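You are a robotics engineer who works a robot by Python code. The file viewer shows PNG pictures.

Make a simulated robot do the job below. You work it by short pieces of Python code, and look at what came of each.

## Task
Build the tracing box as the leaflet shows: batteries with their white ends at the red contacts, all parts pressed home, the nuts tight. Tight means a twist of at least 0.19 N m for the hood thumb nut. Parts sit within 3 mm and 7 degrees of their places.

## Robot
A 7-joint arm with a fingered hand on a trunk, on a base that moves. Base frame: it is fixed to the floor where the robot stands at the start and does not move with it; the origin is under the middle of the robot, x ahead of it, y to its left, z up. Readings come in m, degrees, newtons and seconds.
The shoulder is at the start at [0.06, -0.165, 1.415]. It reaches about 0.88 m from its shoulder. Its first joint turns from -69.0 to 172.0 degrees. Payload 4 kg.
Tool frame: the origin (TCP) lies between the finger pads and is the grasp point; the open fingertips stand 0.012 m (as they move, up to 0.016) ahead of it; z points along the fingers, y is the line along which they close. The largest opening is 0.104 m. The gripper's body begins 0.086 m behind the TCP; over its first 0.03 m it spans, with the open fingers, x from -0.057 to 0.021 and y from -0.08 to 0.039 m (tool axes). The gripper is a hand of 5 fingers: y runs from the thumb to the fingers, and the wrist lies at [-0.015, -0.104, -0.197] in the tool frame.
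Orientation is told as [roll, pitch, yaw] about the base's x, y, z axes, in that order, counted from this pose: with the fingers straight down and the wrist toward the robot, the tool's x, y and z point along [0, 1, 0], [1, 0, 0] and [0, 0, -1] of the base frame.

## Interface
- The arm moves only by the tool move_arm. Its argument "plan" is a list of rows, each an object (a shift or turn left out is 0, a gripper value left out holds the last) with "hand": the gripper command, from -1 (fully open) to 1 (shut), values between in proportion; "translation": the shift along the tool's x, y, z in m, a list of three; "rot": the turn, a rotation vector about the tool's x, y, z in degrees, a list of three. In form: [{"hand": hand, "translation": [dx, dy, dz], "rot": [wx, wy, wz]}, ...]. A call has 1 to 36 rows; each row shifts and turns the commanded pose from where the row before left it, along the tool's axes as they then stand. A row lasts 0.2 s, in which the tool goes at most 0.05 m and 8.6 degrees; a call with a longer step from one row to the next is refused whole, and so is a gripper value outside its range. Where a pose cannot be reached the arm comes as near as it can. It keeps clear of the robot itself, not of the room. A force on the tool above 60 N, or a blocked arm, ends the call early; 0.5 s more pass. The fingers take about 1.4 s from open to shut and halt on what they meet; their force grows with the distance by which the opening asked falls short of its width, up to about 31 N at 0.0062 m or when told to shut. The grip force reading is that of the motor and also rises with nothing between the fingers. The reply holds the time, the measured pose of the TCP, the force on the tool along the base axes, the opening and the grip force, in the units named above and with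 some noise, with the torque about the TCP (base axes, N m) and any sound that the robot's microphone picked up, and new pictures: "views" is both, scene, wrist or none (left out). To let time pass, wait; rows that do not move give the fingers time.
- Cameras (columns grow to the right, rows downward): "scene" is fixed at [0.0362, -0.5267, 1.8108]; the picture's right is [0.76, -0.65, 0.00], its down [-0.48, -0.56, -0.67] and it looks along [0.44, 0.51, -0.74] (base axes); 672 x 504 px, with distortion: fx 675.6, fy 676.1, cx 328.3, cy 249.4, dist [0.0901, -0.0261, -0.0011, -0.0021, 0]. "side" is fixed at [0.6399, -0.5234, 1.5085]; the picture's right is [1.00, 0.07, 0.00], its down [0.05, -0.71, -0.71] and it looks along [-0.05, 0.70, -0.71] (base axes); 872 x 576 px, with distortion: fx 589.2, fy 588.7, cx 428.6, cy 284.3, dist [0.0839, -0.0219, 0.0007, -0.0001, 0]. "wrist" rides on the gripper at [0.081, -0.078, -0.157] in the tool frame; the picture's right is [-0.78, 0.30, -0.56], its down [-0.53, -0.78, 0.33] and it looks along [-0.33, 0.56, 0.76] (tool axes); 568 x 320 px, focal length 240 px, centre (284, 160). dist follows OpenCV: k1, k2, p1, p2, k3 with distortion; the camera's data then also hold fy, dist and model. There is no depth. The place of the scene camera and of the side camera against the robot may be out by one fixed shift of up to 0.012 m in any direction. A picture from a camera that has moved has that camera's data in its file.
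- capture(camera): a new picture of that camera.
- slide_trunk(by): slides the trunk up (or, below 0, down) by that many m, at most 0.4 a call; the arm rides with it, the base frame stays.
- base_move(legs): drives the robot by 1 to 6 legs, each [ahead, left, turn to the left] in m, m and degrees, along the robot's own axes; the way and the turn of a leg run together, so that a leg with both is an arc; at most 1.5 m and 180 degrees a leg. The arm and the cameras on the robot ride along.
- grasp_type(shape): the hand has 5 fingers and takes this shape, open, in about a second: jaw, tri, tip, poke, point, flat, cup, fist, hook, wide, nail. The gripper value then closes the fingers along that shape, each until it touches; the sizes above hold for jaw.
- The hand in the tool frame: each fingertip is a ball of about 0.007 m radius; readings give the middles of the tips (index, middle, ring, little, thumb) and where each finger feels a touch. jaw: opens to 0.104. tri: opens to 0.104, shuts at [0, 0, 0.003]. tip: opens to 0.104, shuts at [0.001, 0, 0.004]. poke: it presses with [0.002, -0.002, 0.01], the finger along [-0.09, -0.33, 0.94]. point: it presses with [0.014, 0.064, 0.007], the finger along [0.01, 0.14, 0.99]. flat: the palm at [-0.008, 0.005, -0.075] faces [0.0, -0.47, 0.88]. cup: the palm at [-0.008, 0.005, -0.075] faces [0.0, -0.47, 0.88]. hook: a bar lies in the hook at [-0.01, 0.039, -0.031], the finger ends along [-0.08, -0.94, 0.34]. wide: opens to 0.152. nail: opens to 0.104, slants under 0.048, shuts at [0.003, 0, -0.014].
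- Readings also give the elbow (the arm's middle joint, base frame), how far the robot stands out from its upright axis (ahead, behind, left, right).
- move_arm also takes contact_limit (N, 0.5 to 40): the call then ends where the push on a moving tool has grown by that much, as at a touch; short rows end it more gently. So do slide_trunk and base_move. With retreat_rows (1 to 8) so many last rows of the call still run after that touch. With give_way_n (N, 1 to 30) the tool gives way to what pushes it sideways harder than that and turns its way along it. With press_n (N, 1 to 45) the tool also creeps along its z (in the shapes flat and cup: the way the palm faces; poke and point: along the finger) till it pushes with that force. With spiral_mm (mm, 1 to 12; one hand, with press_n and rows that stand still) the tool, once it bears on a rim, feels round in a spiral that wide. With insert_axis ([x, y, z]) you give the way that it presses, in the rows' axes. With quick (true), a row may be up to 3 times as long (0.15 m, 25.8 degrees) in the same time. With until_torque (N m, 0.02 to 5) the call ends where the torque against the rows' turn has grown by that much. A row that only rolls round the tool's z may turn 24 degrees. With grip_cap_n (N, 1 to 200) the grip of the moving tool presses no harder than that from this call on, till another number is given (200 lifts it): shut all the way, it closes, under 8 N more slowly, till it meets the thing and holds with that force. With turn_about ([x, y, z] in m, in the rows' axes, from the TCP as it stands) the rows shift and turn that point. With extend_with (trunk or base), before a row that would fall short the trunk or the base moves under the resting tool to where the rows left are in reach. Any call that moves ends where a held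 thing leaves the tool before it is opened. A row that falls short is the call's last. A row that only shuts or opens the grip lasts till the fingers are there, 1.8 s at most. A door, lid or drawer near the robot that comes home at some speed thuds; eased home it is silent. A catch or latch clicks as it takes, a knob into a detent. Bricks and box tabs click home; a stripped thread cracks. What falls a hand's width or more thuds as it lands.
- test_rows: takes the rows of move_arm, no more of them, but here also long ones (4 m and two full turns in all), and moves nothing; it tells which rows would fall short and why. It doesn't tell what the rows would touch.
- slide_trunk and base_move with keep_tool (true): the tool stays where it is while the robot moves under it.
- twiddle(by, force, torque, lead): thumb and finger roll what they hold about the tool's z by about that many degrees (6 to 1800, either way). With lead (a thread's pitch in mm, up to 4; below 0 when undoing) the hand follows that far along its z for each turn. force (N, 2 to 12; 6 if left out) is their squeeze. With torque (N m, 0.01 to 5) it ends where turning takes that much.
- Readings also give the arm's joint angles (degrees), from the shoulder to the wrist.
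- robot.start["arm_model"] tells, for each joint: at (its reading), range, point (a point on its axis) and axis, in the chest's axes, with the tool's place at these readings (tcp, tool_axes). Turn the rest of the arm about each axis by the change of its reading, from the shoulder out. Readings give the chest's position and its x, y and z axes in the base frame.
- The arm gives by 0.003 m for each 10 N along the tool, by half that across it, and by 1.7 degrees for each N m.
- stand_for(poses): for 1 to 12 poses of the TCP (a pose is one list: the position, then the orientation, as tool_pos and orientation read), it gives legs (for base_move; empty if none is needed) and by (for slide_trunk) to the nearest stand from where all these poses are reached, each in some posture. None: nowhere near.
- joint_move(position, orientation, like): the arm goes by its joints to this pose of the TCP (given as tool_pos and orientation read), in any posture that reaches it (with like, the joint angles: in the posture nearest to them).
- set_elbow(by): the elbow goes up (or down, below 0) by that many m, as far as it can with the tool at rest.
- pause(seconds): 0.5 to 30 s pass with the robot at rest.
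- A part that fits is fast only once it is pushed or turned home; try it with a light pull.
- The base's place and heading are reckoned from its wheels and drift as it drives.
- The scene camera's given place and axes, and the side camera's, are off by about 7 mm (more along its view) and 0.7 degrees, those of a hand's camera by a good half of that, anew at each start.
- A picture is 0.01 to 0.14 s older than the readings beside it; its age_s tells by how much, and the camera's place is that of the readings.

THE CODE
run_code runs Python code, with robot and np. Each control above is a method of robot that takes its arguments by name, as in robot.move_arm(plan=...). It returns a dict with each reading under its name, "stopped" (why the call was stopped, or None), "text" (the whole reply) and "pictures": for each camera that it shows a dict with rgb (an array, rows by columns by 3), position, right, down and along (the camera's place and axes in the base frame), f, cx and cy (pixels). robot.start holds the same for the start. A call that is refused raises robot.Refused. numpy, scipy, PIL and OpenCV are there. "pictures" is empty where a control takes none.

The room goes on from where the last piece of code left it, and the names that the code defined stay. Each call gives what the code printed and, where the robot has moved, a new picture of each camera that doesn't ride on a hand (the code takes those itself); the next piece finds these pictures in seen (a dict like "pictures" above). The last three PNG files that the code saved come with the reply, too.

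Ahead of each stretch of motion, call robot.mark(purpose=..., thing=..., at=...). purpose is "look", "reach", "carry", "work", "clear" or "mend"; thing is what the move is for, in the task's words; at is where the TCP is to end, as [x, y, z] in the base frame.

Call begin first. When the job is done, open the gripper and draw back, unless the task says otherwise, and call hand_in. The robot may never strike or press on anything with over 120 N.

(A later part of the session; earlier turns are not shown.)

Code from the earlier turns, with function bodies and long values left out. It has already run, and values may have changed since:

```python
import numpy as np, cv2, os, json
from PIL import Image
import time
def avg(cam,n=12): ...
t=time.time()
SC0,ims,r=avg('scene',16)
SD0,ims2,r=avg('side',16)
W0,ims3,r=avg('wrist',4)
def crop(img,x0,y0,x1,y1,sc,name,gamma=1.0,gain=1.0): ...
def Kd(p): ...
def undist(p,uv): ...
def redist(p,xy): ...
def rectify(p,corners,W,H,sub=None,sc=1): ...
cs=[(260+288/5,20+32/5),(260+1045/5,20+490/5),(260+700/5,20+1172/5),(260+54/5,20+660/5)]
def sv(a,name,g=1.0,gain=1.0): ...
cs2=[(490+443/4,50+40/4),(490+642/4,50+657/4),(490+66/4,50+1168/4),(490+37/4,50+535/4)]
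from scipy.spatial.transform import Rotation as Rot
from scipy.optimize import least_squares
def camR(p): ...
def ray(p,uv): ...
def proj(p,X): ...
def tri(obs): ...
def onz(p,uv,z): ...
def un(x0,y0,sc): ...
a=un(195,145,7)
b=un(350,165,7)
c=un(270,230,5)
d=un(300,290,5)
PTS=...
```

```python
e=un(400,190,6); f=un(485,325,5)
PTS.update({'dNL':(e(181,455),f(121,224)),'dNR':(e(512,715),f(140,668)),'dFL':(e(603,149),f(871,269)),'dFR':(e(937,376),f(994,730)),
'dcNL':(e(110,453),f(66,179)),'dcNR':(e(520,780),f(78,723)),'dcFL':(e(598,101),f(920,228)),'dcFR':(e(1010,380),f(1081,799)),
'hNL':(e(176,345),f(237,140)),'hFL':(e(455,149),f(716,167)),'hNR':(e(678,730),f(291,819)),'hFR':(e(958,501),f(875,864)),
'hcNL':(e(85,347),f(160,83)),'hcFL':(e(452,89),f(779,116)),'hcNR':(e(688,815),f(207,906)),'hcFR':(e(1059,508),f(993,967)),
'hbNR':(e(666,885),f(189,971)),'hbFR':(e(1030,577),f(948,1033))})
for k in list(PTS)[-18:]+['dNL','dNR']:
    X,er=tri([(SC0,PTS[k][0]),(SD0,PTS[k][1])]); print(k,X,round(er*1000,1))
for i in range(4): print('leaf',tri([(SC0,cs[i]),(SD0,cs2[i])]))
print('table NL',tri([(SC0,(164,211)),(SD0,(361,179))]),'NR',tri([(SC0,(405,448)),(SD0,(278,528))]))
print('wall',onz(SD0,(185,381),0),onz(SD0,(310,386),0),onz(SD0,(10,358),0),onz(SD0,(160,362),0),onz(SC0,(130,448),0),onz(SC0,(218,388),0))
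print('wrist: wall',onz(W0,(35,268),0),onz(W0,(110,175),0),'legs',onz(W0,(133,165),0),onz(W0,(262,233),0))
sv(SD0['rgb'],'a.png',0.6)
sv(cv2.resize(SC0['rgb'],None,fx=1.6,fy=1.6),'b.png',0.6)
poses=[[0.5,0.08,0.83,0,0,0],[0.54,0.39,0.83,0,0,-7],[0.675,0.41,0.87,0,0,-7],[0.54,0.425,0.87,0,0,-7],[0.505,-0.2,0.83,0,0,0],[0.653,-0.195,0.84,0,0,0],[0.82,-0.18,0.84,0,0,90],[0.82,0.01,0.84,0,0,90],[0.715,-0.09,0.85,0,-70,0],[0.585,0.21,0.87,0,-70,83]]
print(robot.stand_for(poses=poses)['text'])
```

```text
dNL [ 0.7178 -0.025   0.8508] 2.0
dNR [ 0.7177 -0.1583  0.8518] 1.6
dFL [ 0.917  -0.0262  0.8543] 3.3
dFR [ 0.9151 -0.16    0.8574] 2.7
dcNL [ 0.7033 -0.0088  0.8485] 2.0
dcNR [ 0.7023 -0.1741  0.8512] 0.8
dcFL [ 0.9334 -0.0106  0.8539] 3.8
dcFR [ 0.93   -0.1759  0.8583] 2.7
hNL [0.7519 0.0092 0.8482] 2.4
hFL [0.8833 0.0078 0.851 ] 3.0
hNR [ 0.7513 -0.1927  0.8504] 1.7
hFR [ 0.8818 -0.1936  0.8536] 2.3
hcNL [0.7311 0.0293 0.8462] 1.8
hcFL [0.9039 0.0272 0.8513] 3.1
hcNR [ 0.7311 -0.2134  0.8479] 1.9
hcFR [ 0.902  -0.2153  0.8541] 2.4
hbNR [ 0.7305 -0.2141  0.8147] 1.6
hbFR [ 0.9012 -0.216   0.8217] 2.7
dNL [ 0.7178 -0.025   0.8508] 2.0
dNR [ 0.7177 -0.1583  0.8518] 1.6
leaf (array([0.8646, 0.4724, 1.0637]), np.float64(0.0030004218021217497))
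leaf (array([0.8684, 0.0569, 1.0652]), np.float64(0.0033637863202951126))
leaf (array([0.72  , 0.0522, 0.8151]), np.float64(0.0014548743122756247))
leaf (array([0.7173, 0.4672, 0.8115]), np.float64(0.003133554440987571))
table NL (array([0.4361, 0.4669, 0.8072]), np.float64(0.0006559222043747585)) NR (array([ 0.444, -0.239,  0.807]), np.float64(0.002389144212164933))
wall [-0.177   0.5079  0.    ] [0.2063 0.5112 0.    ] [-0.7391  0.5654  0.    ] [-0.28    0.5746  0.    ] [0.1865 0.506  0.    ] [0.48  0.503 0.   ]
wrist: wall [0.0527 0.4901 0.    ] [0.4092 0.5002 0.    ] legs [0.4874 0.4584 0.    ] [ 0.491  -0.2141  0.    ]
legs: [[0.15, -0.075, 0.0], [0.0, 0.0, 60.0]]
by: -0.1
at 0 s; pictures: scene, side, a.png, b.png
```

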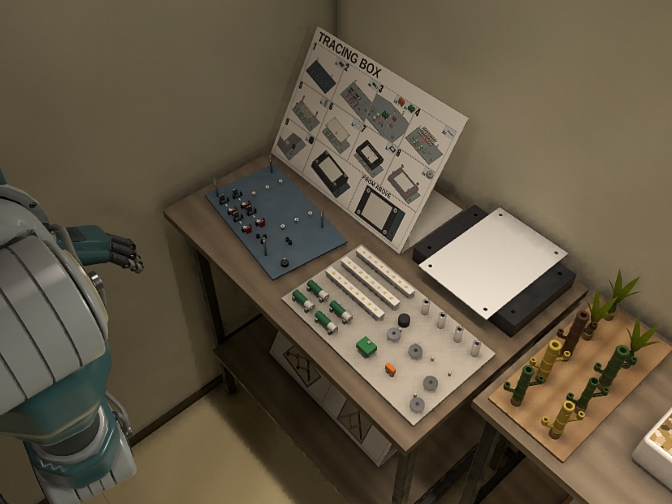

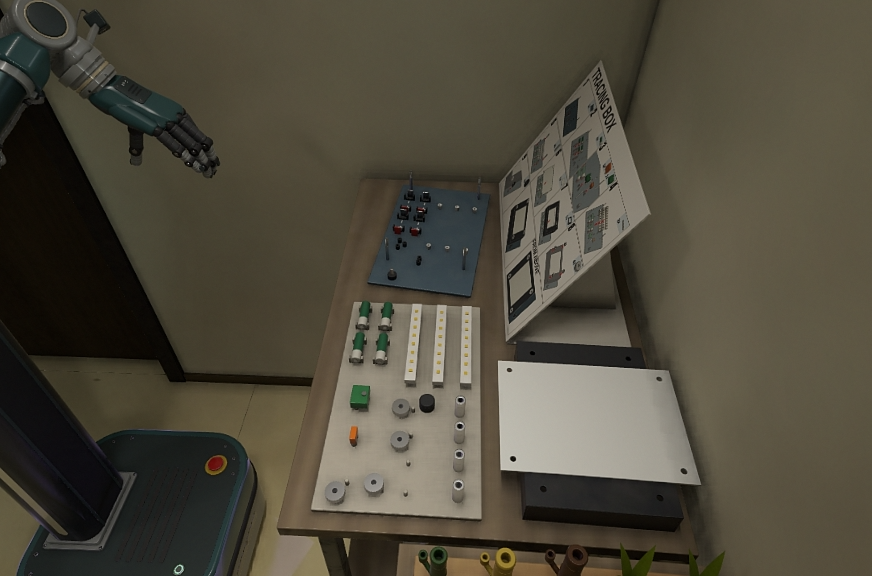

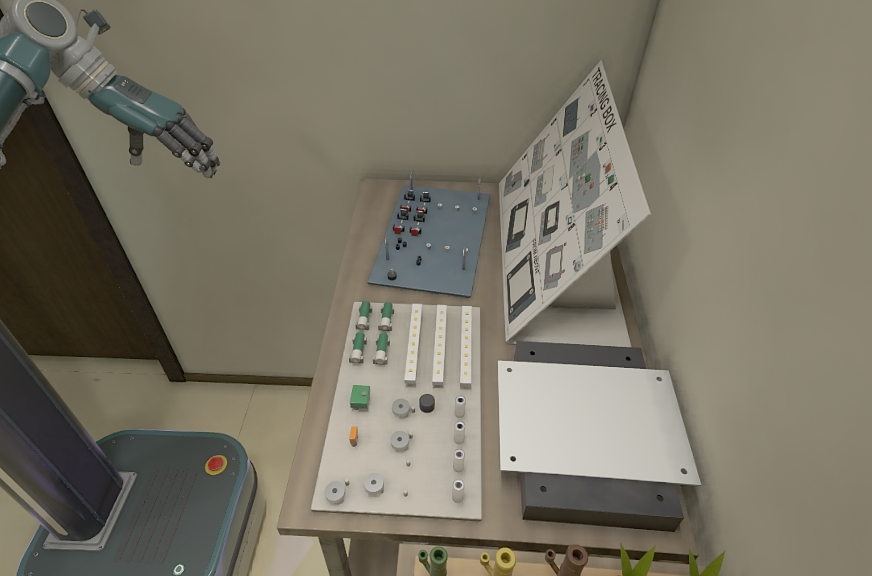

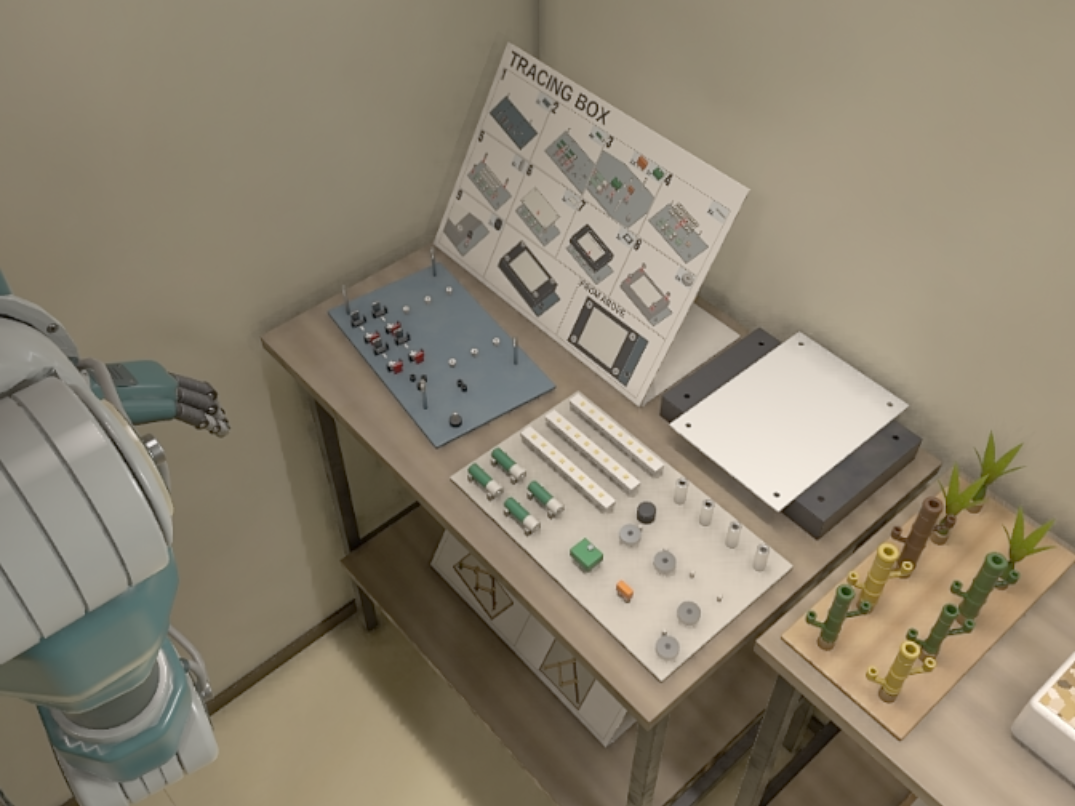

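```python
AM=robot.start['arm_model']
q0=np.array(AM['at']);AX=np.array(AM['axis']);AX/=np.linalg.norm(AX,axis=1)[:,None];PT=np.array(AM['point']);RNG=np.array(AM['range'])
R0=np.array([[0,1,0],[1,0,0],[0,0,-1.]])
def ori2R(o): return Rot.from_euler('xyz',o,degrees=True).as_matrix()@R0
def R2ori(R): return Rot.from_matrix(R@R0.T).as_euler('xyz',degrees=True)
def fk(q):
    R=np.eye(3);t=np.zeros(3);pts=[];axs=[]
    for i in range(7):
        pts.append(R@PT[i]+t);axs.append(R@AX[i])
        Ri=Rot.from_rotvec(AX[i]*np.radians(q[i]-q0[i])).as_matrix()
        t=t+R@(PT[i]-Ri@PT[i]);R=R@Ri
    return R@np.array(AM['tcp'])+t,R@R0,np.array(pts),np.array(axs)
def ik(p,R,qi,it=60,mid=True):
    q=np.array(qi,float); c=RNG.mean(1); h=(RNG[:,1]-RNG[:,0])/2
    for k in range(it):
        P,Q,pts,axs=fk(q)
        e=np.r_[p-P,0.2*Rot.from_matrix(R@Q.T).as_rotvec()]
        J=np.vstack([np.cross(axs,P-pts).T,0.2*axs.T])
        Ji=J.T@np.linalg.inv(J@J.T+1e-4*np.eye(6))
        dq=Ji@e
        if mid and k<it-8: dq+=(np.eye(7)-Ji@J)@(-0.3*((q-c)/h)**5)
        dq*=min(1,0.4/np.abs(dq).max())
        q=np.clip(q+np.degrees(dq),RNG[:,0],RNG[:,1])
    P,Q,pts,axs=fk(q)
    return q,np.linalg.norm(np.r_[p-P,0.2*Rot.from_matrix(R@Q.T).as_rotvec()]),pts
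print(fk(q0)[2])
# wall corner
crop(SC0['rgb'],310,0,370,40,10,'a.png',0.7); crop(SD0['rgb'],600,0,690,130,6,'b.png',0.6)
g=SC0['rgb'].mean(2); 
for v in (2,10,20,30): print(v,np.round(g[v,330:344]))
g=SD0['rgb'].mean(2)
for v in (2,20,40,60,80): 
    u=600+np.argmin(g[v,600:690]) if v<55 else 625+np.argmin(g[v,625:690]); print(v,u,np.round(g[v,u-4:u+5]))
crop(SD0['rgb'],150,340,330,400,6,'c.png',0.6)
print('base corner',onz(SD0,(256,490),0.2),onz(SD0,(256,490),0.3),onz(SD0,(150,431),0.2),onz(SD0,(150,431),0.3))
```

```text
[[ 0.0595 -0.095  -0.0001]
 [ 0.0595 -0.165  -0.0001]
 [ 0.0566 -0.1467 -0.1004]
 [ 0.0528 -0.0846 -0.331 ]
 [ 0.0685  0.0173 -0.315 ]
 [ 0.1019  0.2193 -0.2411]
 [ 0.135   0.2193 -0.285 ]]
2 [55. 53. 50. 47. 44. 43. 39. 47. 49. 52. 53. 58. 60. 61.]
10 [55. 53. 50. 47. 45. 43. 38. 47. 48. 52. 54. 58. 61. 61.]
20 [56. 54. 51. 47. 45. 43. 39. 46. 49. 52. 54. 59. 60. 61.]
30 [56. 54. 50. 46. 44. 42. 39. 50. 51. 52. 55. 59. 60. 61.]
2 658 [39. 37. 35. 29. 27. 38. 45. 49. 51.]
20 653 [41. 39. 35. 29. 26. 42. 43. 46. 49.]
40 647 [40. 38. 36. 30. 27. 33. 42. 45. 49.]
60 641 [41. 40. 40. 35. 32. 34. 42. 45. 48.]
80 636 [42. 41. 39. 34. 30. 39. 47. 50. 53.]
base corner [0.202  0.0843 0.2   ] [0.2355 0.0378 0.3   ] [-0.0989  0.2206  0.2   ] [-0.0424  0.1637  0.3   ]
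at 0 s; pictures: a.png, b.png, c.png
```

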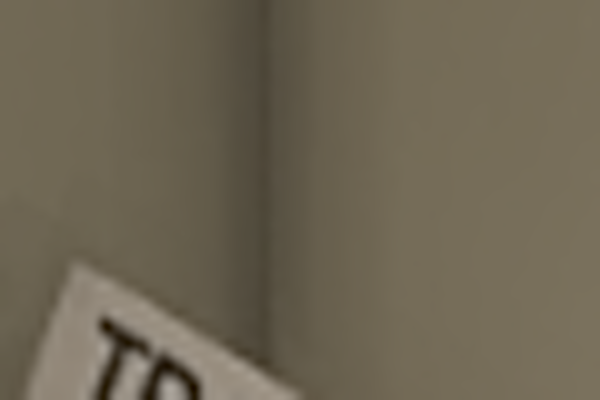

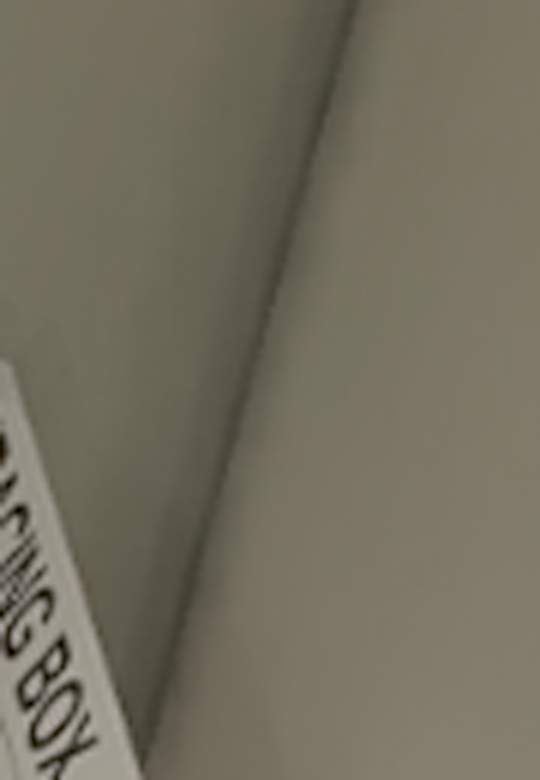

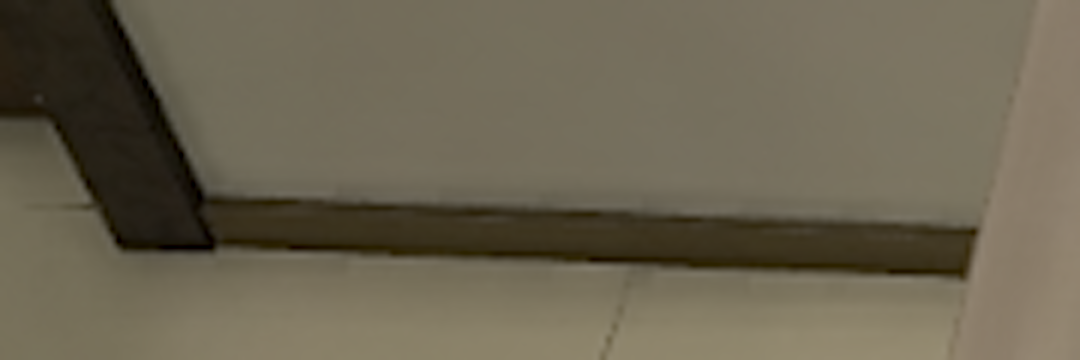

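```python
def vline(obs):
    A=[];b=[]
    for p,uv in obs:
        o,d=ray(p,uv);n=np.array([-d[1],d[0]]);n/=np.linalg.norm(n);A.append(n);b.append(n@o[:2])
    return np.linalg.lstsq(np.array(A),np.array(b),rcond=None)[0]
print('corner',vline([(SC0,(336.4,10)),(SC0,(336.4,30)),(SD0,(658.3,2)),(SD0,(653.2,20)),(SD0,(636.2,80))]))
PTS.update({'k11':(a(186,349),b(425,178)),'k21':(a(277,311),b(530,191)),'k12':(a(283,472),b(375,314)),'k22':(a(377,430),b(492,326)),
'r12':(a(378,590),b(333,444)),'r22':(a(472,543),b(451,458)),'g1':(a(441,633),b(348,520)),'g2':(a(489,635),b(383,546)),'o1':(a(646,658),b(486,646)),'o2':(a(666,677),b(480,674)),
'b11':(c(200,372),d(312,150)),'b21':(c(270,320),d(428,153))})
for k in list(PTS)[-12:]:
    X,er=tri([(SC0,PTS[k][0]),(SD0,PTS[k][1])]); print(k,X,round(er*1000,1))
poses={'bat':[0.5,0.08,0.83,0,0,0],'batP':[0.54,0.37,0.83,0,0,-7],'stripP':[0.66,0.31,0.83,0,0,-7],'FL':[0.675,0.41,0.86,0,0,40],'NL':[0.54,0.425,0.86,0,0,40],'nut':[0.505,-0.2,0.83,0,0,20],'sp4':[0.653,-0.195,0.84,0,0,0],'hood':[0.82,-0.19,0.84,0,0,90],'hoodN':[0.74,-0.09,0.84,0,0,0],'dif':[0.715,-0.09,0.85,0,-70,0],'difP':[0.585,0.21,0.87,0,-70,83]}
def evalstand(x,y,h,z,verbose=False):
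    Rb=Rot.from_euler('z',h,degrees=True).as_matrix();o=np.array([x,y,z]);out=[]
    for k,P in poses.items():
        best=None
        for qi in (q0,[30,20,-40,70,90,60,-90],[40,30,0,60,120,30,-100]):
            q,er,pts=ik(Rb.T@(np.array(P[:3])-o),Rb.T@ori2R(P[3:]),qi,40)
            m=np.min(np.minimum(q-RNG[:,0],RNG[:,1]-q))
            sc=(er<0.002)*100+m-er*1000
            if best is None or sc>best[0]: best=(sc,q,er,m,Rb@pts[3]+o)
            if er<0.002 and m>15: break
        out.append(f"{k}:{best[3]:.0f}" if best[2]<0.002 else f"{k}:X{best[2]*1000:.0f}")
        if verbose: print(k,np.round(best[1]),round(best[2],4),best[4])
    print((x,y,h,z),' '.join(out))
for st in [(0.15,-0.075,60,1.315),(0.15,0.15,0,1.25),(0.15,0.2,0,1.25),(0.12,0.12,30,1.25),(0.12,0.05,30,1.25),(0.15,0.15,0,1.15),(0.12,0.05,45,1.3)]:
    evalstand(*st)
```

```text
corner [0.9373 0.4952]
k11 [0.5429 0.4087 0.8293] 2.1
k21 [0.5725 0.4033 0.8306] 2.3
k12 [0.5349 0.3477 0.8289] 1.9
k22 [0.5663 0.3443 0.8289] 1.7
r12 [0.5289 0.293  0.8278] 0.9
r22 [0.5599 0.2893 0.8286] 1.4
g1 [0.535  0.2716 0.8217] 1.6
g2 [0.5449 0.2619 0.8219] 1.6
o1 [0.5737 0.2261 0.8217] 1.3
o2 [0.5731 0.2161 0.8219] 1.6
b11 [0.4989 0.0643 0.8335] 0.1
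b21 [0.5342 0.0665 0.8325] 0.0
(0.15, -0.075, 60, 1.315) bat:18 batP:8 stripP:14 FL:0 NL:5 nut:18 sp4:1 hood:43 hoodN:X90 dif:34 difP:47
(0.15, 0.15, 0, 1.25) bat:X26 batP:3 stripP:6 FL:X73 NL:X14 nut:19 sp4:X229 hood:X56 hoodN:X133 dif:56 difP:29
(0.15, 0.2, 0, 1.25) bat:X69 batP:8 stripP:10 FL:X85 NL:X35 nut:35 sp4:X245 hood:X69 hoodN:X163 dif:56 difP:31
(0.12, 0.12, 30, 1.25) bat:X23 batP:10 stripP:15 FL:X60 NL:X13 nut:26 sp4:19 hood:X32 hoodN:4 dif:34 difP:51
(0.12, 0.05, 30, 1.25) bat:6 batP:5 stripP:10 FL:X27 NL:X5 nut:17 sp4:5 hood:11 hoodN:X109 dif:39 difP:59
(0.15, 0.15, 0, 1.15) bat:X14 batP:X11 stripP:3 FL:X107 NL:X50 nut:18 sp4:X222 hood:X35 hoodN:X132 dif:42 difP:33
(0.12, 0.05, 45, 1.3) bat:5 batP:11 stripP:16 FL:X35 NL:X7 nut:27 sp4:13 hood:X9 hoodN:X16 dif:32 difP:45
at 0 s; pictures: none, as the robot has not moved
```

```python
def rodr(ax,th):
    K=np.array([[0,-ax[2],ax[1]],[ax[2],0,-ax[0]],[-ax[1],ax[0],0]]);return np.eye(3)+np.sin(th)*K+(1-np.cos(th))*K@K
TCP0=np.array(AM['tcp'])
def fk(q):
    R=np.eye(3);t=np.zeros(3);pts=[];axs=[]
    for i in range(7):
        pts.append(R@PT[i]+t);axs.append(R@AX[i])
        Ri=rodr(AX[i],np.radians(q[i]-q0[i]))
        t=t+R@(PT[i]-Ri@PT[i]);R=R@Ri
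    return R@TCP0+t,R@R0,np.array(pts),np.array(axs)
QC=RNG.mean(1);QH=(RNG[:,1]-RNG[:,0])/2
def ik(p,R,qi,w=0.002):
    def res(q):
        P,Q,_,_=fk(q); return np.r_[P-p,0.2*cv2.Rodrigues(Q@R.T)[0].ravel(),w*((q-QC)/QH)**3]
    def jac(q):
        P,Q,pts,axs=fk(q); return np.vstack([np.cross(axs,P-pts).T*np.pi/180,0.2*axs.T*np.pi/180,np.diag(3*w*((q-QC)/QH)**2/QH)])
    r=least_squares(res,np.clip(qi,RNG[:,0]+1,RNG[:,1]-1),jac,bounds=(RNG[:,0],RNG[:,1]),max_nfev=80)
    return r.x,np.linalg.norm(r.fun[:6]),fk(r.x)[2]
def evalstand(x,y,h,z,verbose=False):
    Rb=Rot.from_euler('z',h,degrees=True).as_matrix();o=np.array([x,y,z]);out=[]
    for k,P in poses.items():
        best=None
        for qi in (q0,[30,20,-40,70,120,60,-130]):
            q,er,pts=ik(Rb.T@(np.array(P[:3])-o),Rb.T@ori2R(P[3:]),np.array(qi,float))
            m=np.min(np.minimum(q-RNG[:,0],RNG[:,1]-q))
            sc=(er<0.002)*100+m-er*1000
            if best is None or sc>best[0]: best=(sc,q,er,m,Rb@pts[3]+o)
            if er<0.002 and m>15: break
        out.append(f"{k}:{best[3]:.0f}" if best[2]<0.002 else f"{k}:X{best[2]*1000:.0f}")
        if verbose: print(k,np.round(best[1]),round(best[2],4),best[4])
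    print((x,y,h,z),' '.join(out))
evalstand(0.15,0.15,0,1.25,True)
for st in [(0.15,-0.075,60,1.315),(0.15,0.2,0,1.25),(0.12,0.12,30,1.25),(0.12,0.05,30,1.25),(0.15,0.15,0,1.15),(0.12,0.05,45,1.3)]:
    evalstand(*st)
```

```text
bat [ -23.   -3.  -16.  133.  164.   75. -170.] 0.0006 [0.0948 0.0098 0.9301]
batP [  10.  -17.  -58.   90.  146.   92. -120.] 0.0 [0.2775 0.1028 0.9377]
stripP [  22.  -14.  -45.   83.  157.   85. -128.] 0.0 [0.3441 0.078  0.9512]
FL [  21.  -23.  -39.   76.  164.   67. -172.] 0.0382 [0.3353 0.1295 0.9683]
NL [   7.  -22.  -48.   92.  164.   77. -172.] 0.0065 [0.2629 0.1276 0.9452]
nut [-45. 111. -18. 116. 132.  17. -41.] 0.0001 [ 0.3051 -0.3348  1.3174]
sp4 [  97.   70. -147.  100.  164.   18.  -57.] 0.038 [ 0.3397 -0.3297  1.2498]
hood [  70.   26.  -68.    7.  109.  -81. -117.] 0.0375 [ 0.5062 -0.1473  1.1476]
hoodN [  17.    1.    1.   94.  164.   72. -172.] 0.0622 [ 0.3271 -0.0201  0.9303]
dif [  2.  38. -37.  82.  68.  50. -30.] 0.0 [ 0.237  -0.2157  0.9761]
difP [   6.    9.  -13.   75.  121.  -77. -106.] 0.0 [ 0.2663 -0.063   0.9175]
(0.15, 0.15, 0, 1.25) bat:0 batP:6 stripP:7 FL:X38 NL:X7 nut:21 sp4:X38 hood:X37 hoodN:X62 dif:61 difP:32
(0.15, -0.075, 60, 1.315) bat:17 batP:13 stripP:18 FL:0 NL:2 nut:18 sp4:X34 hood:49 hoodN:X32 dif:34 difP:53
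(0.15, 0.2, 0, 1.25) bat:X18 batP:11 stripP:6 FL:X44 NL:X17 nut:35 sp4:X33 hood:X51 hoodN:X76 dif:65 difP:50
(0.12, 0.12, 30, 1.25) bat:X4 batP:14 stripP:12 FL:X31 NL:0 nut:26 sp4:X64 hood:X18 hoodN:X70 dif:38 difP:56
(0.12, 0.05, 30, 1.25) bat:5 batP:9 stripP:14 FL:X15 NL:0 nut:17 sp4:X55 hood:12 hoodN:X49 dif:43 difP:61
(0.15, 0.15, 0, 1.15) bat:X5 batP:1 stripP:5 FL:X53 NL:X21 nut:18 sp4:X105 hood:X22 hoodN:X70 dif:42 difP:35
(0.12, 0.05, 45, 1.3) bat:5 batP:15 stripP:16 FL:X17 NL:0 nut:27 sp4:X49 hood:X7 hoodN:X4 dif:37 difP:51
at 0 s; pictures: none, as the robot has not moved
```

```python
poses={'bat':[0.5,0.08,0.83,0,0,0],'batP':[0.54,0.38,0.83,10,0,-7],'grn':[0.515,-0.07,0.83,0,0,0],'stripP':[0.66,0.31,0.83,0,0,-7],'FL':[0.675,0.41,0.86,0,0,40],'NL':[0.54,0.425,0.86,0,0,45],'NR':[0.518,0.225,0.86,0,0,20],'nut':[0.505,-0.2,0.83,0,0,20],'sp4':[0.653,-0.195,0.84,0,0,0],'sp4b':[0.653,-0.195,0.84,0,0,40],'hood':[0.82,-0.19,0.84,0,0,90],'hoodP':[0.585,0.215,0.88,0,0,83],'hoodN':[0.74,-0.09,0.84,0,0,0],'dif':[0.715,-0.09,0.85,0,-70,0],'difP':[0.585,0.21,0.87,0,-70,83]}
def evalstand(x,y,h,z,verbose=False,qi=[20,20,-30,80,-20,-70,20]):
    Rb=Rot.from_euler('z',h,degrees=True).as_matrix();o=np.array([x,y,z]);out=[]
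    for k,P in poses.items():
        q,er,pts=ik(Rb.T@(np.array(P[:3])-o),Rb.T@ori2R(P[3:]),np.array(qi,float))
        m=np.min(np.minimum(q-RNG[:,0],RNG[:,1]-q))
        out.append(f"{k}:{m:.0f}" if er<0.002 else f"{k}:X{er*1000:.0f}")
        if verbose: print(k,np.round(q),round(er,4),Rb@pts[3]+o)
    print((x,y,h,z),' '.join(out))
evalstand(0.15,0.15,0,1.30,True)
for st in [(0.15,-0.075,60,1.315),(0.15,0.2,0,1.3),(0.15,0.2,0,1.2),(0.12,0.12,30,1.3),(0.12,0.05,30,1.3),(0.15,0.15,0,1.414),(0.12,0.05,45,1.3),(0.14,0.15,15,1.3)]:
    evalstand(*st)
```

```text
bat [ -6.  32. -44. 125. -11. -75.  54.] 0.0 [ 0.1942 -0.1836  1.0044]
batP [ 24.  -5. -75.  87. -14. -85.  87.] 0.0 [0.3532 0.0339 0.995 ]
grn [  4.  66. -52. 124.   3. -53.  74.] 0.0 [ 0.2314 -0.3205  1.1509]
stripP [ 44.  -0. -80.  76.   7. -82.  84.] 0.0 [0.4501 0.0063 1.0598]
FL [ 54.  -6. -83.  65.  30. -53.  39.] 0.0 [0.4817 0.0385 1.1023]
NL [ 43.  -3. -84.  87.  17. -66.  45.] 0.0 [0.4399 0.022  1.0518]
NR [ 14.  19. -61. 118.  -4. -80.  46.] 0.0 [ 0.2987 -0.1108  0.9854]
nut [  6.  87. -58. 110.  14. -11.  58.] 0.0 [ 0.2236 -0.3535  1.2652]
sp4 [  4.  55. -21.  96.  38. -46.  24.] 0.0 [ 0.2437 -0.2881  1.0993]
sp4b [ 11.  54. -20.  82.  81. -52. -46.] 0.0 [ 0.2686 -0.2854  1.1015]
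hood [  65.   25.  -63.    7.  106.  -75. -120.] 0.0487 [ 0.4993 -0.1433  1.1751]
hoodP [ 43.  29. -69. 100.  65. -57. -25.] 0.0 [ 0.4231 -0.1661  1.0818]
hoodN [ 24.  38. -33.  86.  27. -56.  28.] 0.0 [ 0.3351 -0.2159  1.0552]
dif [ -2.  20. -15.  69.  30.  44.  -8.] 0.0 [ 0.2169 -0.1288  0.979 ]
difP [ 25.  26. -62.  62. -10.  67.  44.] 0.0 [ 0.3478 -0.1509  1.0199]
(0.15, 0.15, 0, 1.3) bat:19 batP:18 grn:20 stripP:23 FL:17 NL:20 NR:26 nut:34 sp4:48 sp4b:62 hood:X49 hoodP:44 hoodN:58 dif:43 difP:48
(0.15, -0.075, 60, 1.315) bat:19 batP:25 grn:11 stripP:28 FL:48 NL:46 NR:27 nut:14 sp4:11 sp4b:4 hood:36 hoodP:35 hoodN:35 dif:34 difP:55
(0.15, 0.2, 0, 1.3) bat:17 batP:24 grn:23 stripP:30 FL:26 NL:28 NR:22 nut:41 sp4:54 sp4b:58 hood:X62 hoodP:42 hoodN:61 dif:45 difP:43
(0.15, 0.2, 0, 1.2) bat:2 batP:16 grn:9 stripP:26 FL:28 NL:29 NR:10 nut:29 sp4:42 sp4b:56 hood:X43 hoodP:32 hoodN:49 dif:25 difP:36
(0.12, 0.12, 30, 1.3) bat:13 batP:27 grn:16 stripP:28 FL:46 NL:45 NR:19 nut:9 sp4:42 sp4b:44 hood:X29 hoodP:34 hoodN:49 dif:19 difP:50
(0.12, 0.05, 30, 1.3) bat:17 batP:26 grn:14 stripP:29 FL:36 NL:35 NR:27 nut:24 sp4:36 sp4b:44 hood:X11 hoodP:40 hoodN:46 dif:28 difP:56
(0.15, 0.15, 0, 1.414) bat:40 batP:15 grn:41 stripP:16 FL:9 NL:17 NR:42 nut:54 sp4:67 sp4b:59 hood:X84 hoodP:46 hoodN:55 dif:X3 difP:X12
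(0.12, 0.05, 45, 1.3) bat:13 batP:26 grn:13 stripP:27 FL:50 NL:43 NR:20 nut:7 sp4:32 sp4b:39 hood:X7 hoodP:32 hoodN:43 dif:25 difP:53
(0.14, 0.15, 15, 1.3) bat:15 batP:26 grn:18 stripP:29 FL:34 NL:34 NR:21 nut:34 sp4:45 sp4b:51 hood:X37 hoodP:37 hoodN:52 dif:18 difP:49
at 0 s; pictures: none, as the robot has not moved
```

```python
def Rz(a): return Rot.from_euler('z',a,degrees=True).as_matrix()
def Rx(a): return Rot.from_euler('x',a,degrees=True).as_matrix()
def Ry(a): return Rot.from_euler('y',a,degrees=True).as_matrix()
def palmup(yaw,t):
    z=np.array([np.cos(np.radians(t)),0,-np.sin(np.radians(t))]);y=np.array([-np.sin(np.radians(t)),0,-np.cos(np.radians(t))])
    return Rz(yaw)@np.array([np.cross(y,z),y,z]).T
rng=np.random.default_rng(0)
def allik(st,p,R,n=14):
    x,y,h,z=st;Rb=Rz(h);o=np.array([x,y,z]);sol=[]
    for i in range(n):
        qi=np.r_[20,20,-40,80,rng.uniform(-150,150),rng.choice([-60,60]),rng.uniform(-160,160)]
        q,er,pts=ik(Rb.T@(np.array(p)-o),Rb.T@R,qi)
        if er<0.002 and not any(np.abs(q-s_[0]).max()<15 for s_ in sol): sol.append((q,Rb@pts[3]+o))
    return sol
for st in [(0.15,0.19,0,1.35),(0.15,0.1,0,1.35)]:
  print(st)
  for nm,p,R in [('pick',[0.72,-0.09,0.85],palmup(0,15)),('pick20',[0.72,-0.09,0.85],palmup(-15,15)),('mid',[0.62,0.0,0.93],palmup(45,15)),('place',[0.585,0.21,0.87],palmup(83,15))]:
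    for q,el in allik(st,p,R): print(nm,np.round(q),el)
```

```text
(0.15, 0.19, 0, 1.35)
pick [  39.   54.  -82.   88.   14.  -36. -106.] [ 0.3491 -0.2379  1.1844]
pick [   8.   39.  -30.   88. -161.   44.   32.] [ 0.2651 -0.1805  1.0841]
pick [  6.  -7.  25.  88.   9. -57. 150.] [0.2642 0.056  1.0152]
pick20 [  9. -15.  28.  88.  -8. -52. 165.] [0.2774 0.1045 1.0258]
pick20 [ 35.  48. -74.  88.  10. -50. -97.] [ 0.3516 -0.2158  1.1554]
mid [   8.   64.  -42.  110. -119.   34.  -13.] [ 0.2462 -0.2754  1.1937]
mid [  91.   61. -147.  110.  164.   10.   93.] [ 0.386  -0.266   1.3374]
mid [ -9.  19.   9. 110.  48. -76. 133.] [ 0.1776 -0.0898  1.0308]
mid [  78.   67. -128.  110.   28.  -11. -138.] [ 0.3501 -0.2823  1.3072]
mid [ -9.  42.  -9. 110.  57. -57. 149.] [ 0.1877 -0.1997  1.0949]
place [ 16.  33. -45.  96.  64. -58. 127.] [ 0.3016 -0.1471  1.0708]
place [  35.   42.  -75.   96. -106.   40.  -43.] [ 0.3675 -0.1879  1.1362]
place [ 52.  43. -99.  96. -99.  27. -38.] [ 0.4161 -0.1909  1.1865]
place [  8.  24. -30.  96.  56. -69. 121.] [ 0.268  -0.1018  1.0393]
place [  55.   42. -103.   96.   82.  -25.  143.] [ 0.425  -0.1891  1.1959]
(0.15, 0.1, 0, 1.35)
pick [  3. -12.  15.  91.  -1. -54. 162.] [0.2453 0.0006 1.0176]
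pick [  33.   44.  -72.   91.    9.  -48. -109.] [ 0.3547 -0.2858  1.135 ]
pick20 [  3.  -4.  -1.  89. 164.  55.  20.] [ 0.2456 -0.0399  1.0122]
pick20 [ 32.  37. -70.  89.   5. -61. -98.] [ 0.3651 -0.2562  1.1149]
pick20 [  65.   35. -120.   89. -164.   55.  115.] [ 0.468  -0.2457  1.2213]
mid [   6.   48.  -37.  114. -137.   49.   -4.] [ 0.2494 -0.3097  1.1164]
mid [  62.   59. -109.  114.   24.  -27. -134.] [ 0.3751 -0.3472  1.2554]
mid [ -8.   9.   1. 114.  34. -77. 139.] [ 0.1805 -0.1191  1.0149]
place [ 14.  18. -42.  92.  50. -64. 132.] [ 0.3032 -0.1546  1.035 ]
place [  39.   30.  -80.   92. -117.   41.  -29.] [ 0.4024 -0.2192  1.1153]
place [  79.   16. -139.   92.    1.   -5. -105.] [ 0.5308 -0.1484  1.2735]
place [  82.   13. -145.   92.  138.    6.  123.] [ 0.5381 -0.1295  1.2877]
at 0 s; pictures: none, as the robot has not moved
```

```python
ch=np.array(robot.start['chest position'])
for tgt in ([0.34,0.10,1.03],[0.36,0.05,1.03]):
    q1,er,pts=ik(np.array(tgt)-ch,ori2R([0,0,0]),np.array([20,10,-55,100,-15,-80,65.]))
    print(np.round(q1),er)
    for t in np.linspace(0,1,9):
        P,Q,pts,_=fk(q0+(q1-q0)*t); print(round(t,2),P+ch,'cam',P+ch+Q@[0.081,-0.078,-0.157],'wr',pts[5]+ch)
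print([m for m in dir(robot) if not m.startswith('_')])
```

```text
[ -2.  -3. -53. 121. -32. -96.  41.] 2.056782334090171e-05
0.0 [0.206  0.2336 0.976 ] cam [0.128  0.3146 1.133 ] wr [0.1015 0.2186 1.1732]
0.12 [0.3034 0.2818 1.0729] cam [0.1626 0.303  1.2033] wr [0.1219 0.2065 1.1798]
0.25 [0.3324 0.3095 1.1937] cam [0.152  0.2756 1.2539] wr [0.1416 0.1929 1.1863]
0.38 [0.2979 0.3346 1.2737] cam [0.1258 0.2472 1.2669] wr [0.1605 0.1778 1.1927]
0.5 [0.2473 0.3596 1.2764] cam [0.1115 0.2239 1.2555] wr [0.1783 0.1614 1.1992]
0.62 [0.2291 0.3647 1.2117] cam [0.1171 0.2098 1.2395] wr [0.1948 0.1437 1.2059]
0.75 [0.2574 0.3241 1.1224] cam [0.1422 0.2075 1.2246] wr [0.2099 0.125  1.2127]
0.88 [0.3079 0.2295 1.054 ] cam [0.191  0.2068 1.206 ] wr [0.2235 0.1054 1.2198]
1.0 [0.34 0.1  1.03] cam [0.262 0.181 1.187] wr [0.2355 0.085  1.2272]
[ -2.   3. -46. 126. -25. -94.  38.] 1.8595054452469298e-05
0.0 [0.206  0.2336 0.976 ] cam [0.128  0.3146 1.133 ] wr [0.1015 0.2186 1.1732]
0.12 [0.3076 0.2744 1.0682] cam [0.1687 0.298  1.2003] wr [0.1268 0.2016 1.178 ]
0.25 [0.3449 0.2942 1.1852] cam [0.1649 0.2658 1.2494] wr [0.1511 0.1825 1.183 ]
0.38 [0.3199 0.3124 1.2652] cam [0.1439 0.233  1.2627] wr [0.1738 0.1614 1.1885]
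0.5 [0.2763 0.3321 1.2713] cam [0.1325 0.2047 1.2517] wr [0.1948 0.1385 1.1945]
0.62 [0.2605 0.3326 1.2103] cam [0.1398 0.184  1.2357] wr [0.2137 0.1141 1.2013]
0.75 [0.2872 0.2868 1.1227] cam [0.1658 0.1735 1.2212] wr [0.2302 0.0884 1.209 ]
0.88 [0.3334 0.1859 1.0541] cam [0.2138 0.1641 1.2042] wr [0.2442 0.062  1.2176]
1.0 [0.36 0.05 1.03] cam [0.282 0.131 1.187] wr [0.2555 0.035  1.2272]
['Refused', 'start']
at 0 s; pictures: none, as the robot has not moved
```

```python
L=robot.start; LOG=[]
def upd(r,show=True):
    global L
    L=r; LOG.append({k:v for k,v in r.items() if k!='pictures'})
    if show: brief(r)
    return r
def brief(r):
    ks=['time_s','tool_pos','orientation','wrist_force','torque','opening','gripper_force','stopped']
    print(' | '.join(f"{k[:6]}={r.get(k)}" for k in ks))
    known=set(ks+['shape','fingertips','joint angles','elbow','trunk travel left (down, up)','robot x, y, heading','stands out','chest position','chest axes'])
    for ln in r['text'].split('\n'):
        if ln.split(':')[0] not in known: print('   >',ln)
def pose(r=None):
    r=r or L; return np.array(r['tool_pos'],float),ori2R(r['orientation'])
robot.mark(purpose='reach',thing='battery',at=[0.50,0.08,0.83])
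r=upd(robot.grasp_type(shape='tip'),False); print(r['text'])
try:
    r=upd(robot.joint_move(position=[0.35,0.08,1.03],orientation=[0,0,0],like=[-2,0,-50,123,-28,-95,40]),False); print(r['text'])
except robot.Refused as ex: print('refused',ex)
```

```text
time_s: 0.9
tool_pos: [0.2061, 0.2349, 0.9764]
orientation: [0.0, -0.1, -0.1]
wrist_force: [0.3, 0.4, 0.2]
torque: [-0.02, 0.04, 0.01]
opening: 0.1032
gripper_force: 0.3
shape: tip
fingertips: [[-0.0005, 0.0585, 0.0028], [-0.0084, -0.0034, -0.0431], [-0.0237, -0.0073, -0.0504], [-0.0363, -0.0093, -0.0553], [0.0003, -0.059, 0.0014]]
joint angles: [-1.7, -10.3, -81.6, 99.9, 139.5, 100.3, -109.4]
elbow: [0.0518, -0.0851, 1.081]
trunk travel left (down, up): [-0.91, 0.0]
robot x, y, heading: [-0.0052, 0.0009, -0.1]
stands out: [0.274, 0.24, 0.267, 0.24]
chest position: [-0.0005, -0.0007, 1.4143]
chest axes: [[1.0, 0.0, -0.0003], [0.0, 1.0, 0.0], [0.0003, 0.0, 1.0]]
time_s: 6.9
tool_pos: [0.3505, 0.0804, 1.0291]
orientation: [0.1, 0.0, -0.2]
wrist_force: [0.0, -0.1, -0.4]
torque: [-0.02, -0.02, -0.02]
opening: 0.104
gripper_force: 0.0
shape: tip
fingertips: [[-0.0002, 0.0579, 0.0031], [-0.0092, -0.0029, -0.0468], [-0.0251, -0.0068, -0.0551], [-0.0352, -0.0081, -0.0618], [0.0001, -0.0608, 0.0019]]
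joint angles: [-3.5, -1.4, -49.0, 123.0, -30.2, -94.0, 38.5]
elbow: [0.0517, -0.1426, 1.0779]
trunk travel left (down, up): [-0.91, 0.0]
robot x, y, heading: [-0.0052, 0.0009, -0.1]
stands out: [0.418, 0.24, 0.24, 0.24]
chest position: [0.0007, -0.0019, 1.4159]
chest axes: [[1.0, 0.0, -0.0008], [0.0, 1.0, 0.0008], [0.0008, -0.0008, 1.0]]
at 7 s; pictures: scene, side
```

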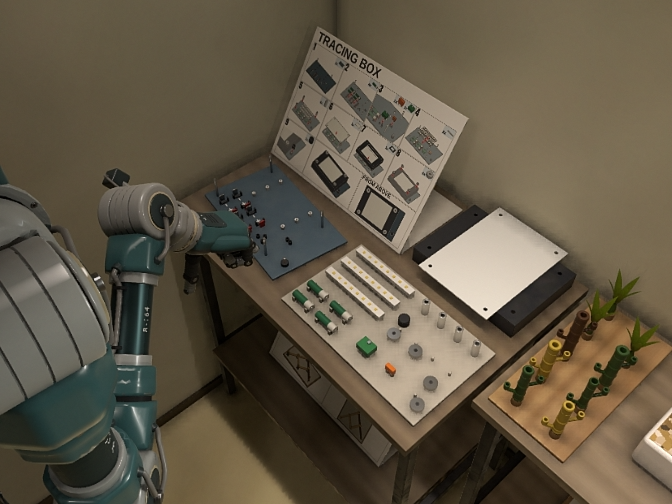

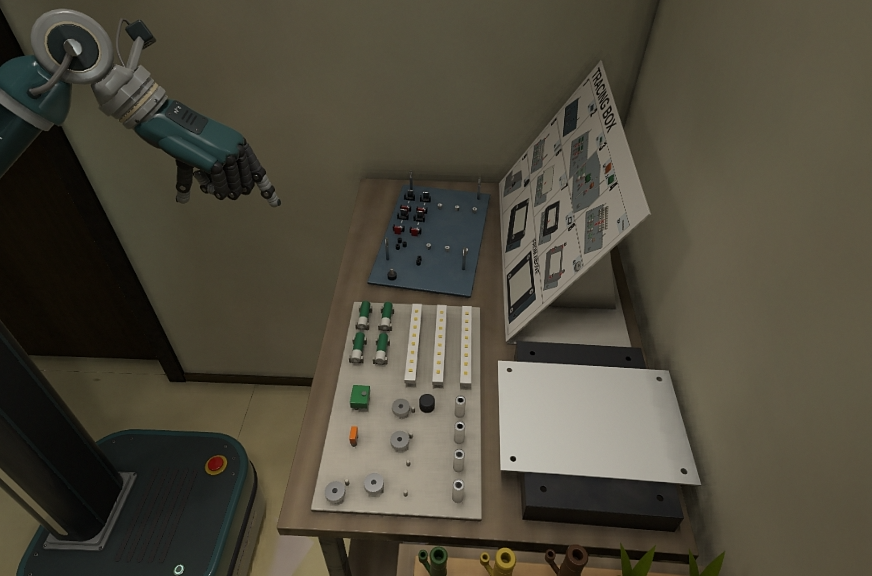

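```python
SHOTS={}
def shot(name,cams=('wrist',),n=3):
    out={}
    for cam in cams:
        ps=[robot.capture(camera=cam)['pictures'][cam] for i in range(n)]
        q=dict(ps[-1]); q['rgb']=np.mean([p['rgb'].astype(np.float32) for p in ps],0)
        for k in ('position','right','down','along'): q[k]=np.mean([p[k] for p in ps],0)
        q['sd']=np.std([p['position'] for p in ps],0); q['cam']=cam
        q['L']={k:v for k,v in L.items() if k!='pictures'}
        SHOTS[(name,cam)]=q; out[cam]=q
    return out
o=shot('p1',('wrist','side','scene'),4)
print(o['wrist']['position'],o['wrist']['sd'],o['wrist']['f'])
crop(o['wrist']['rgb'],0,0,568,320,2,'a.png',0.8)
crop(o['side']['rgb'],20,0,320,230,4,'b.png',0.6)
r=upd(robot.base_move(legs=[[0.15,0.18,0]]),False); print(r['text'])
o=shot('p2',('wrist','side','scene'),4)
crop(o['wrist']['rgb'],0,0,568,320,2,'c.png',0.8)
```

```text
[0.2716 0.1616 1.1878] [0. 0. 0.] 240.5
time_s: 9.2
tool_pos: [0.4988, 0.261, 1.0302]
orientation: [0.1, 0.1, 0.2]
wrist_force: [-0.7, 0.7, -0.7]
torque: [0.03, -0.01, 0.02]
opening: 0.104
gripper_force: 0.1
shape: tip
fingertips: [[-0.0002, 0.0579, 0.0031], [-0.0092, -0.0029, -0.0468], [-0.0251, -0.0068, -0.0551], [-0.0352, -0.0081, -0.0618], [0.0001, -0.0608, 0.0019]]
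joint angles: [-3.5, -1.5, -49.0, 123.0, -30.3, -94.1, 38.5]
elbow: [0.2023, 0.0342, 1.0761]
trunk travel left (down, up): [-0.911, -0.001]
robot x, y, heading: [0.147, 0.1735, 0.4]
stands out: [0.418, 0.24, 0.24, 0.24]
chest position: [0.1504, 0.177, 1.4159]
chest axes: [[1.0, 0.0041, -0.0011], [-0.0041, 1.0, 0.0005], [0.0011, -0.0005, 1.0]]
at 9 s; pictures: scene, side, a.png, b.png, c.png
```

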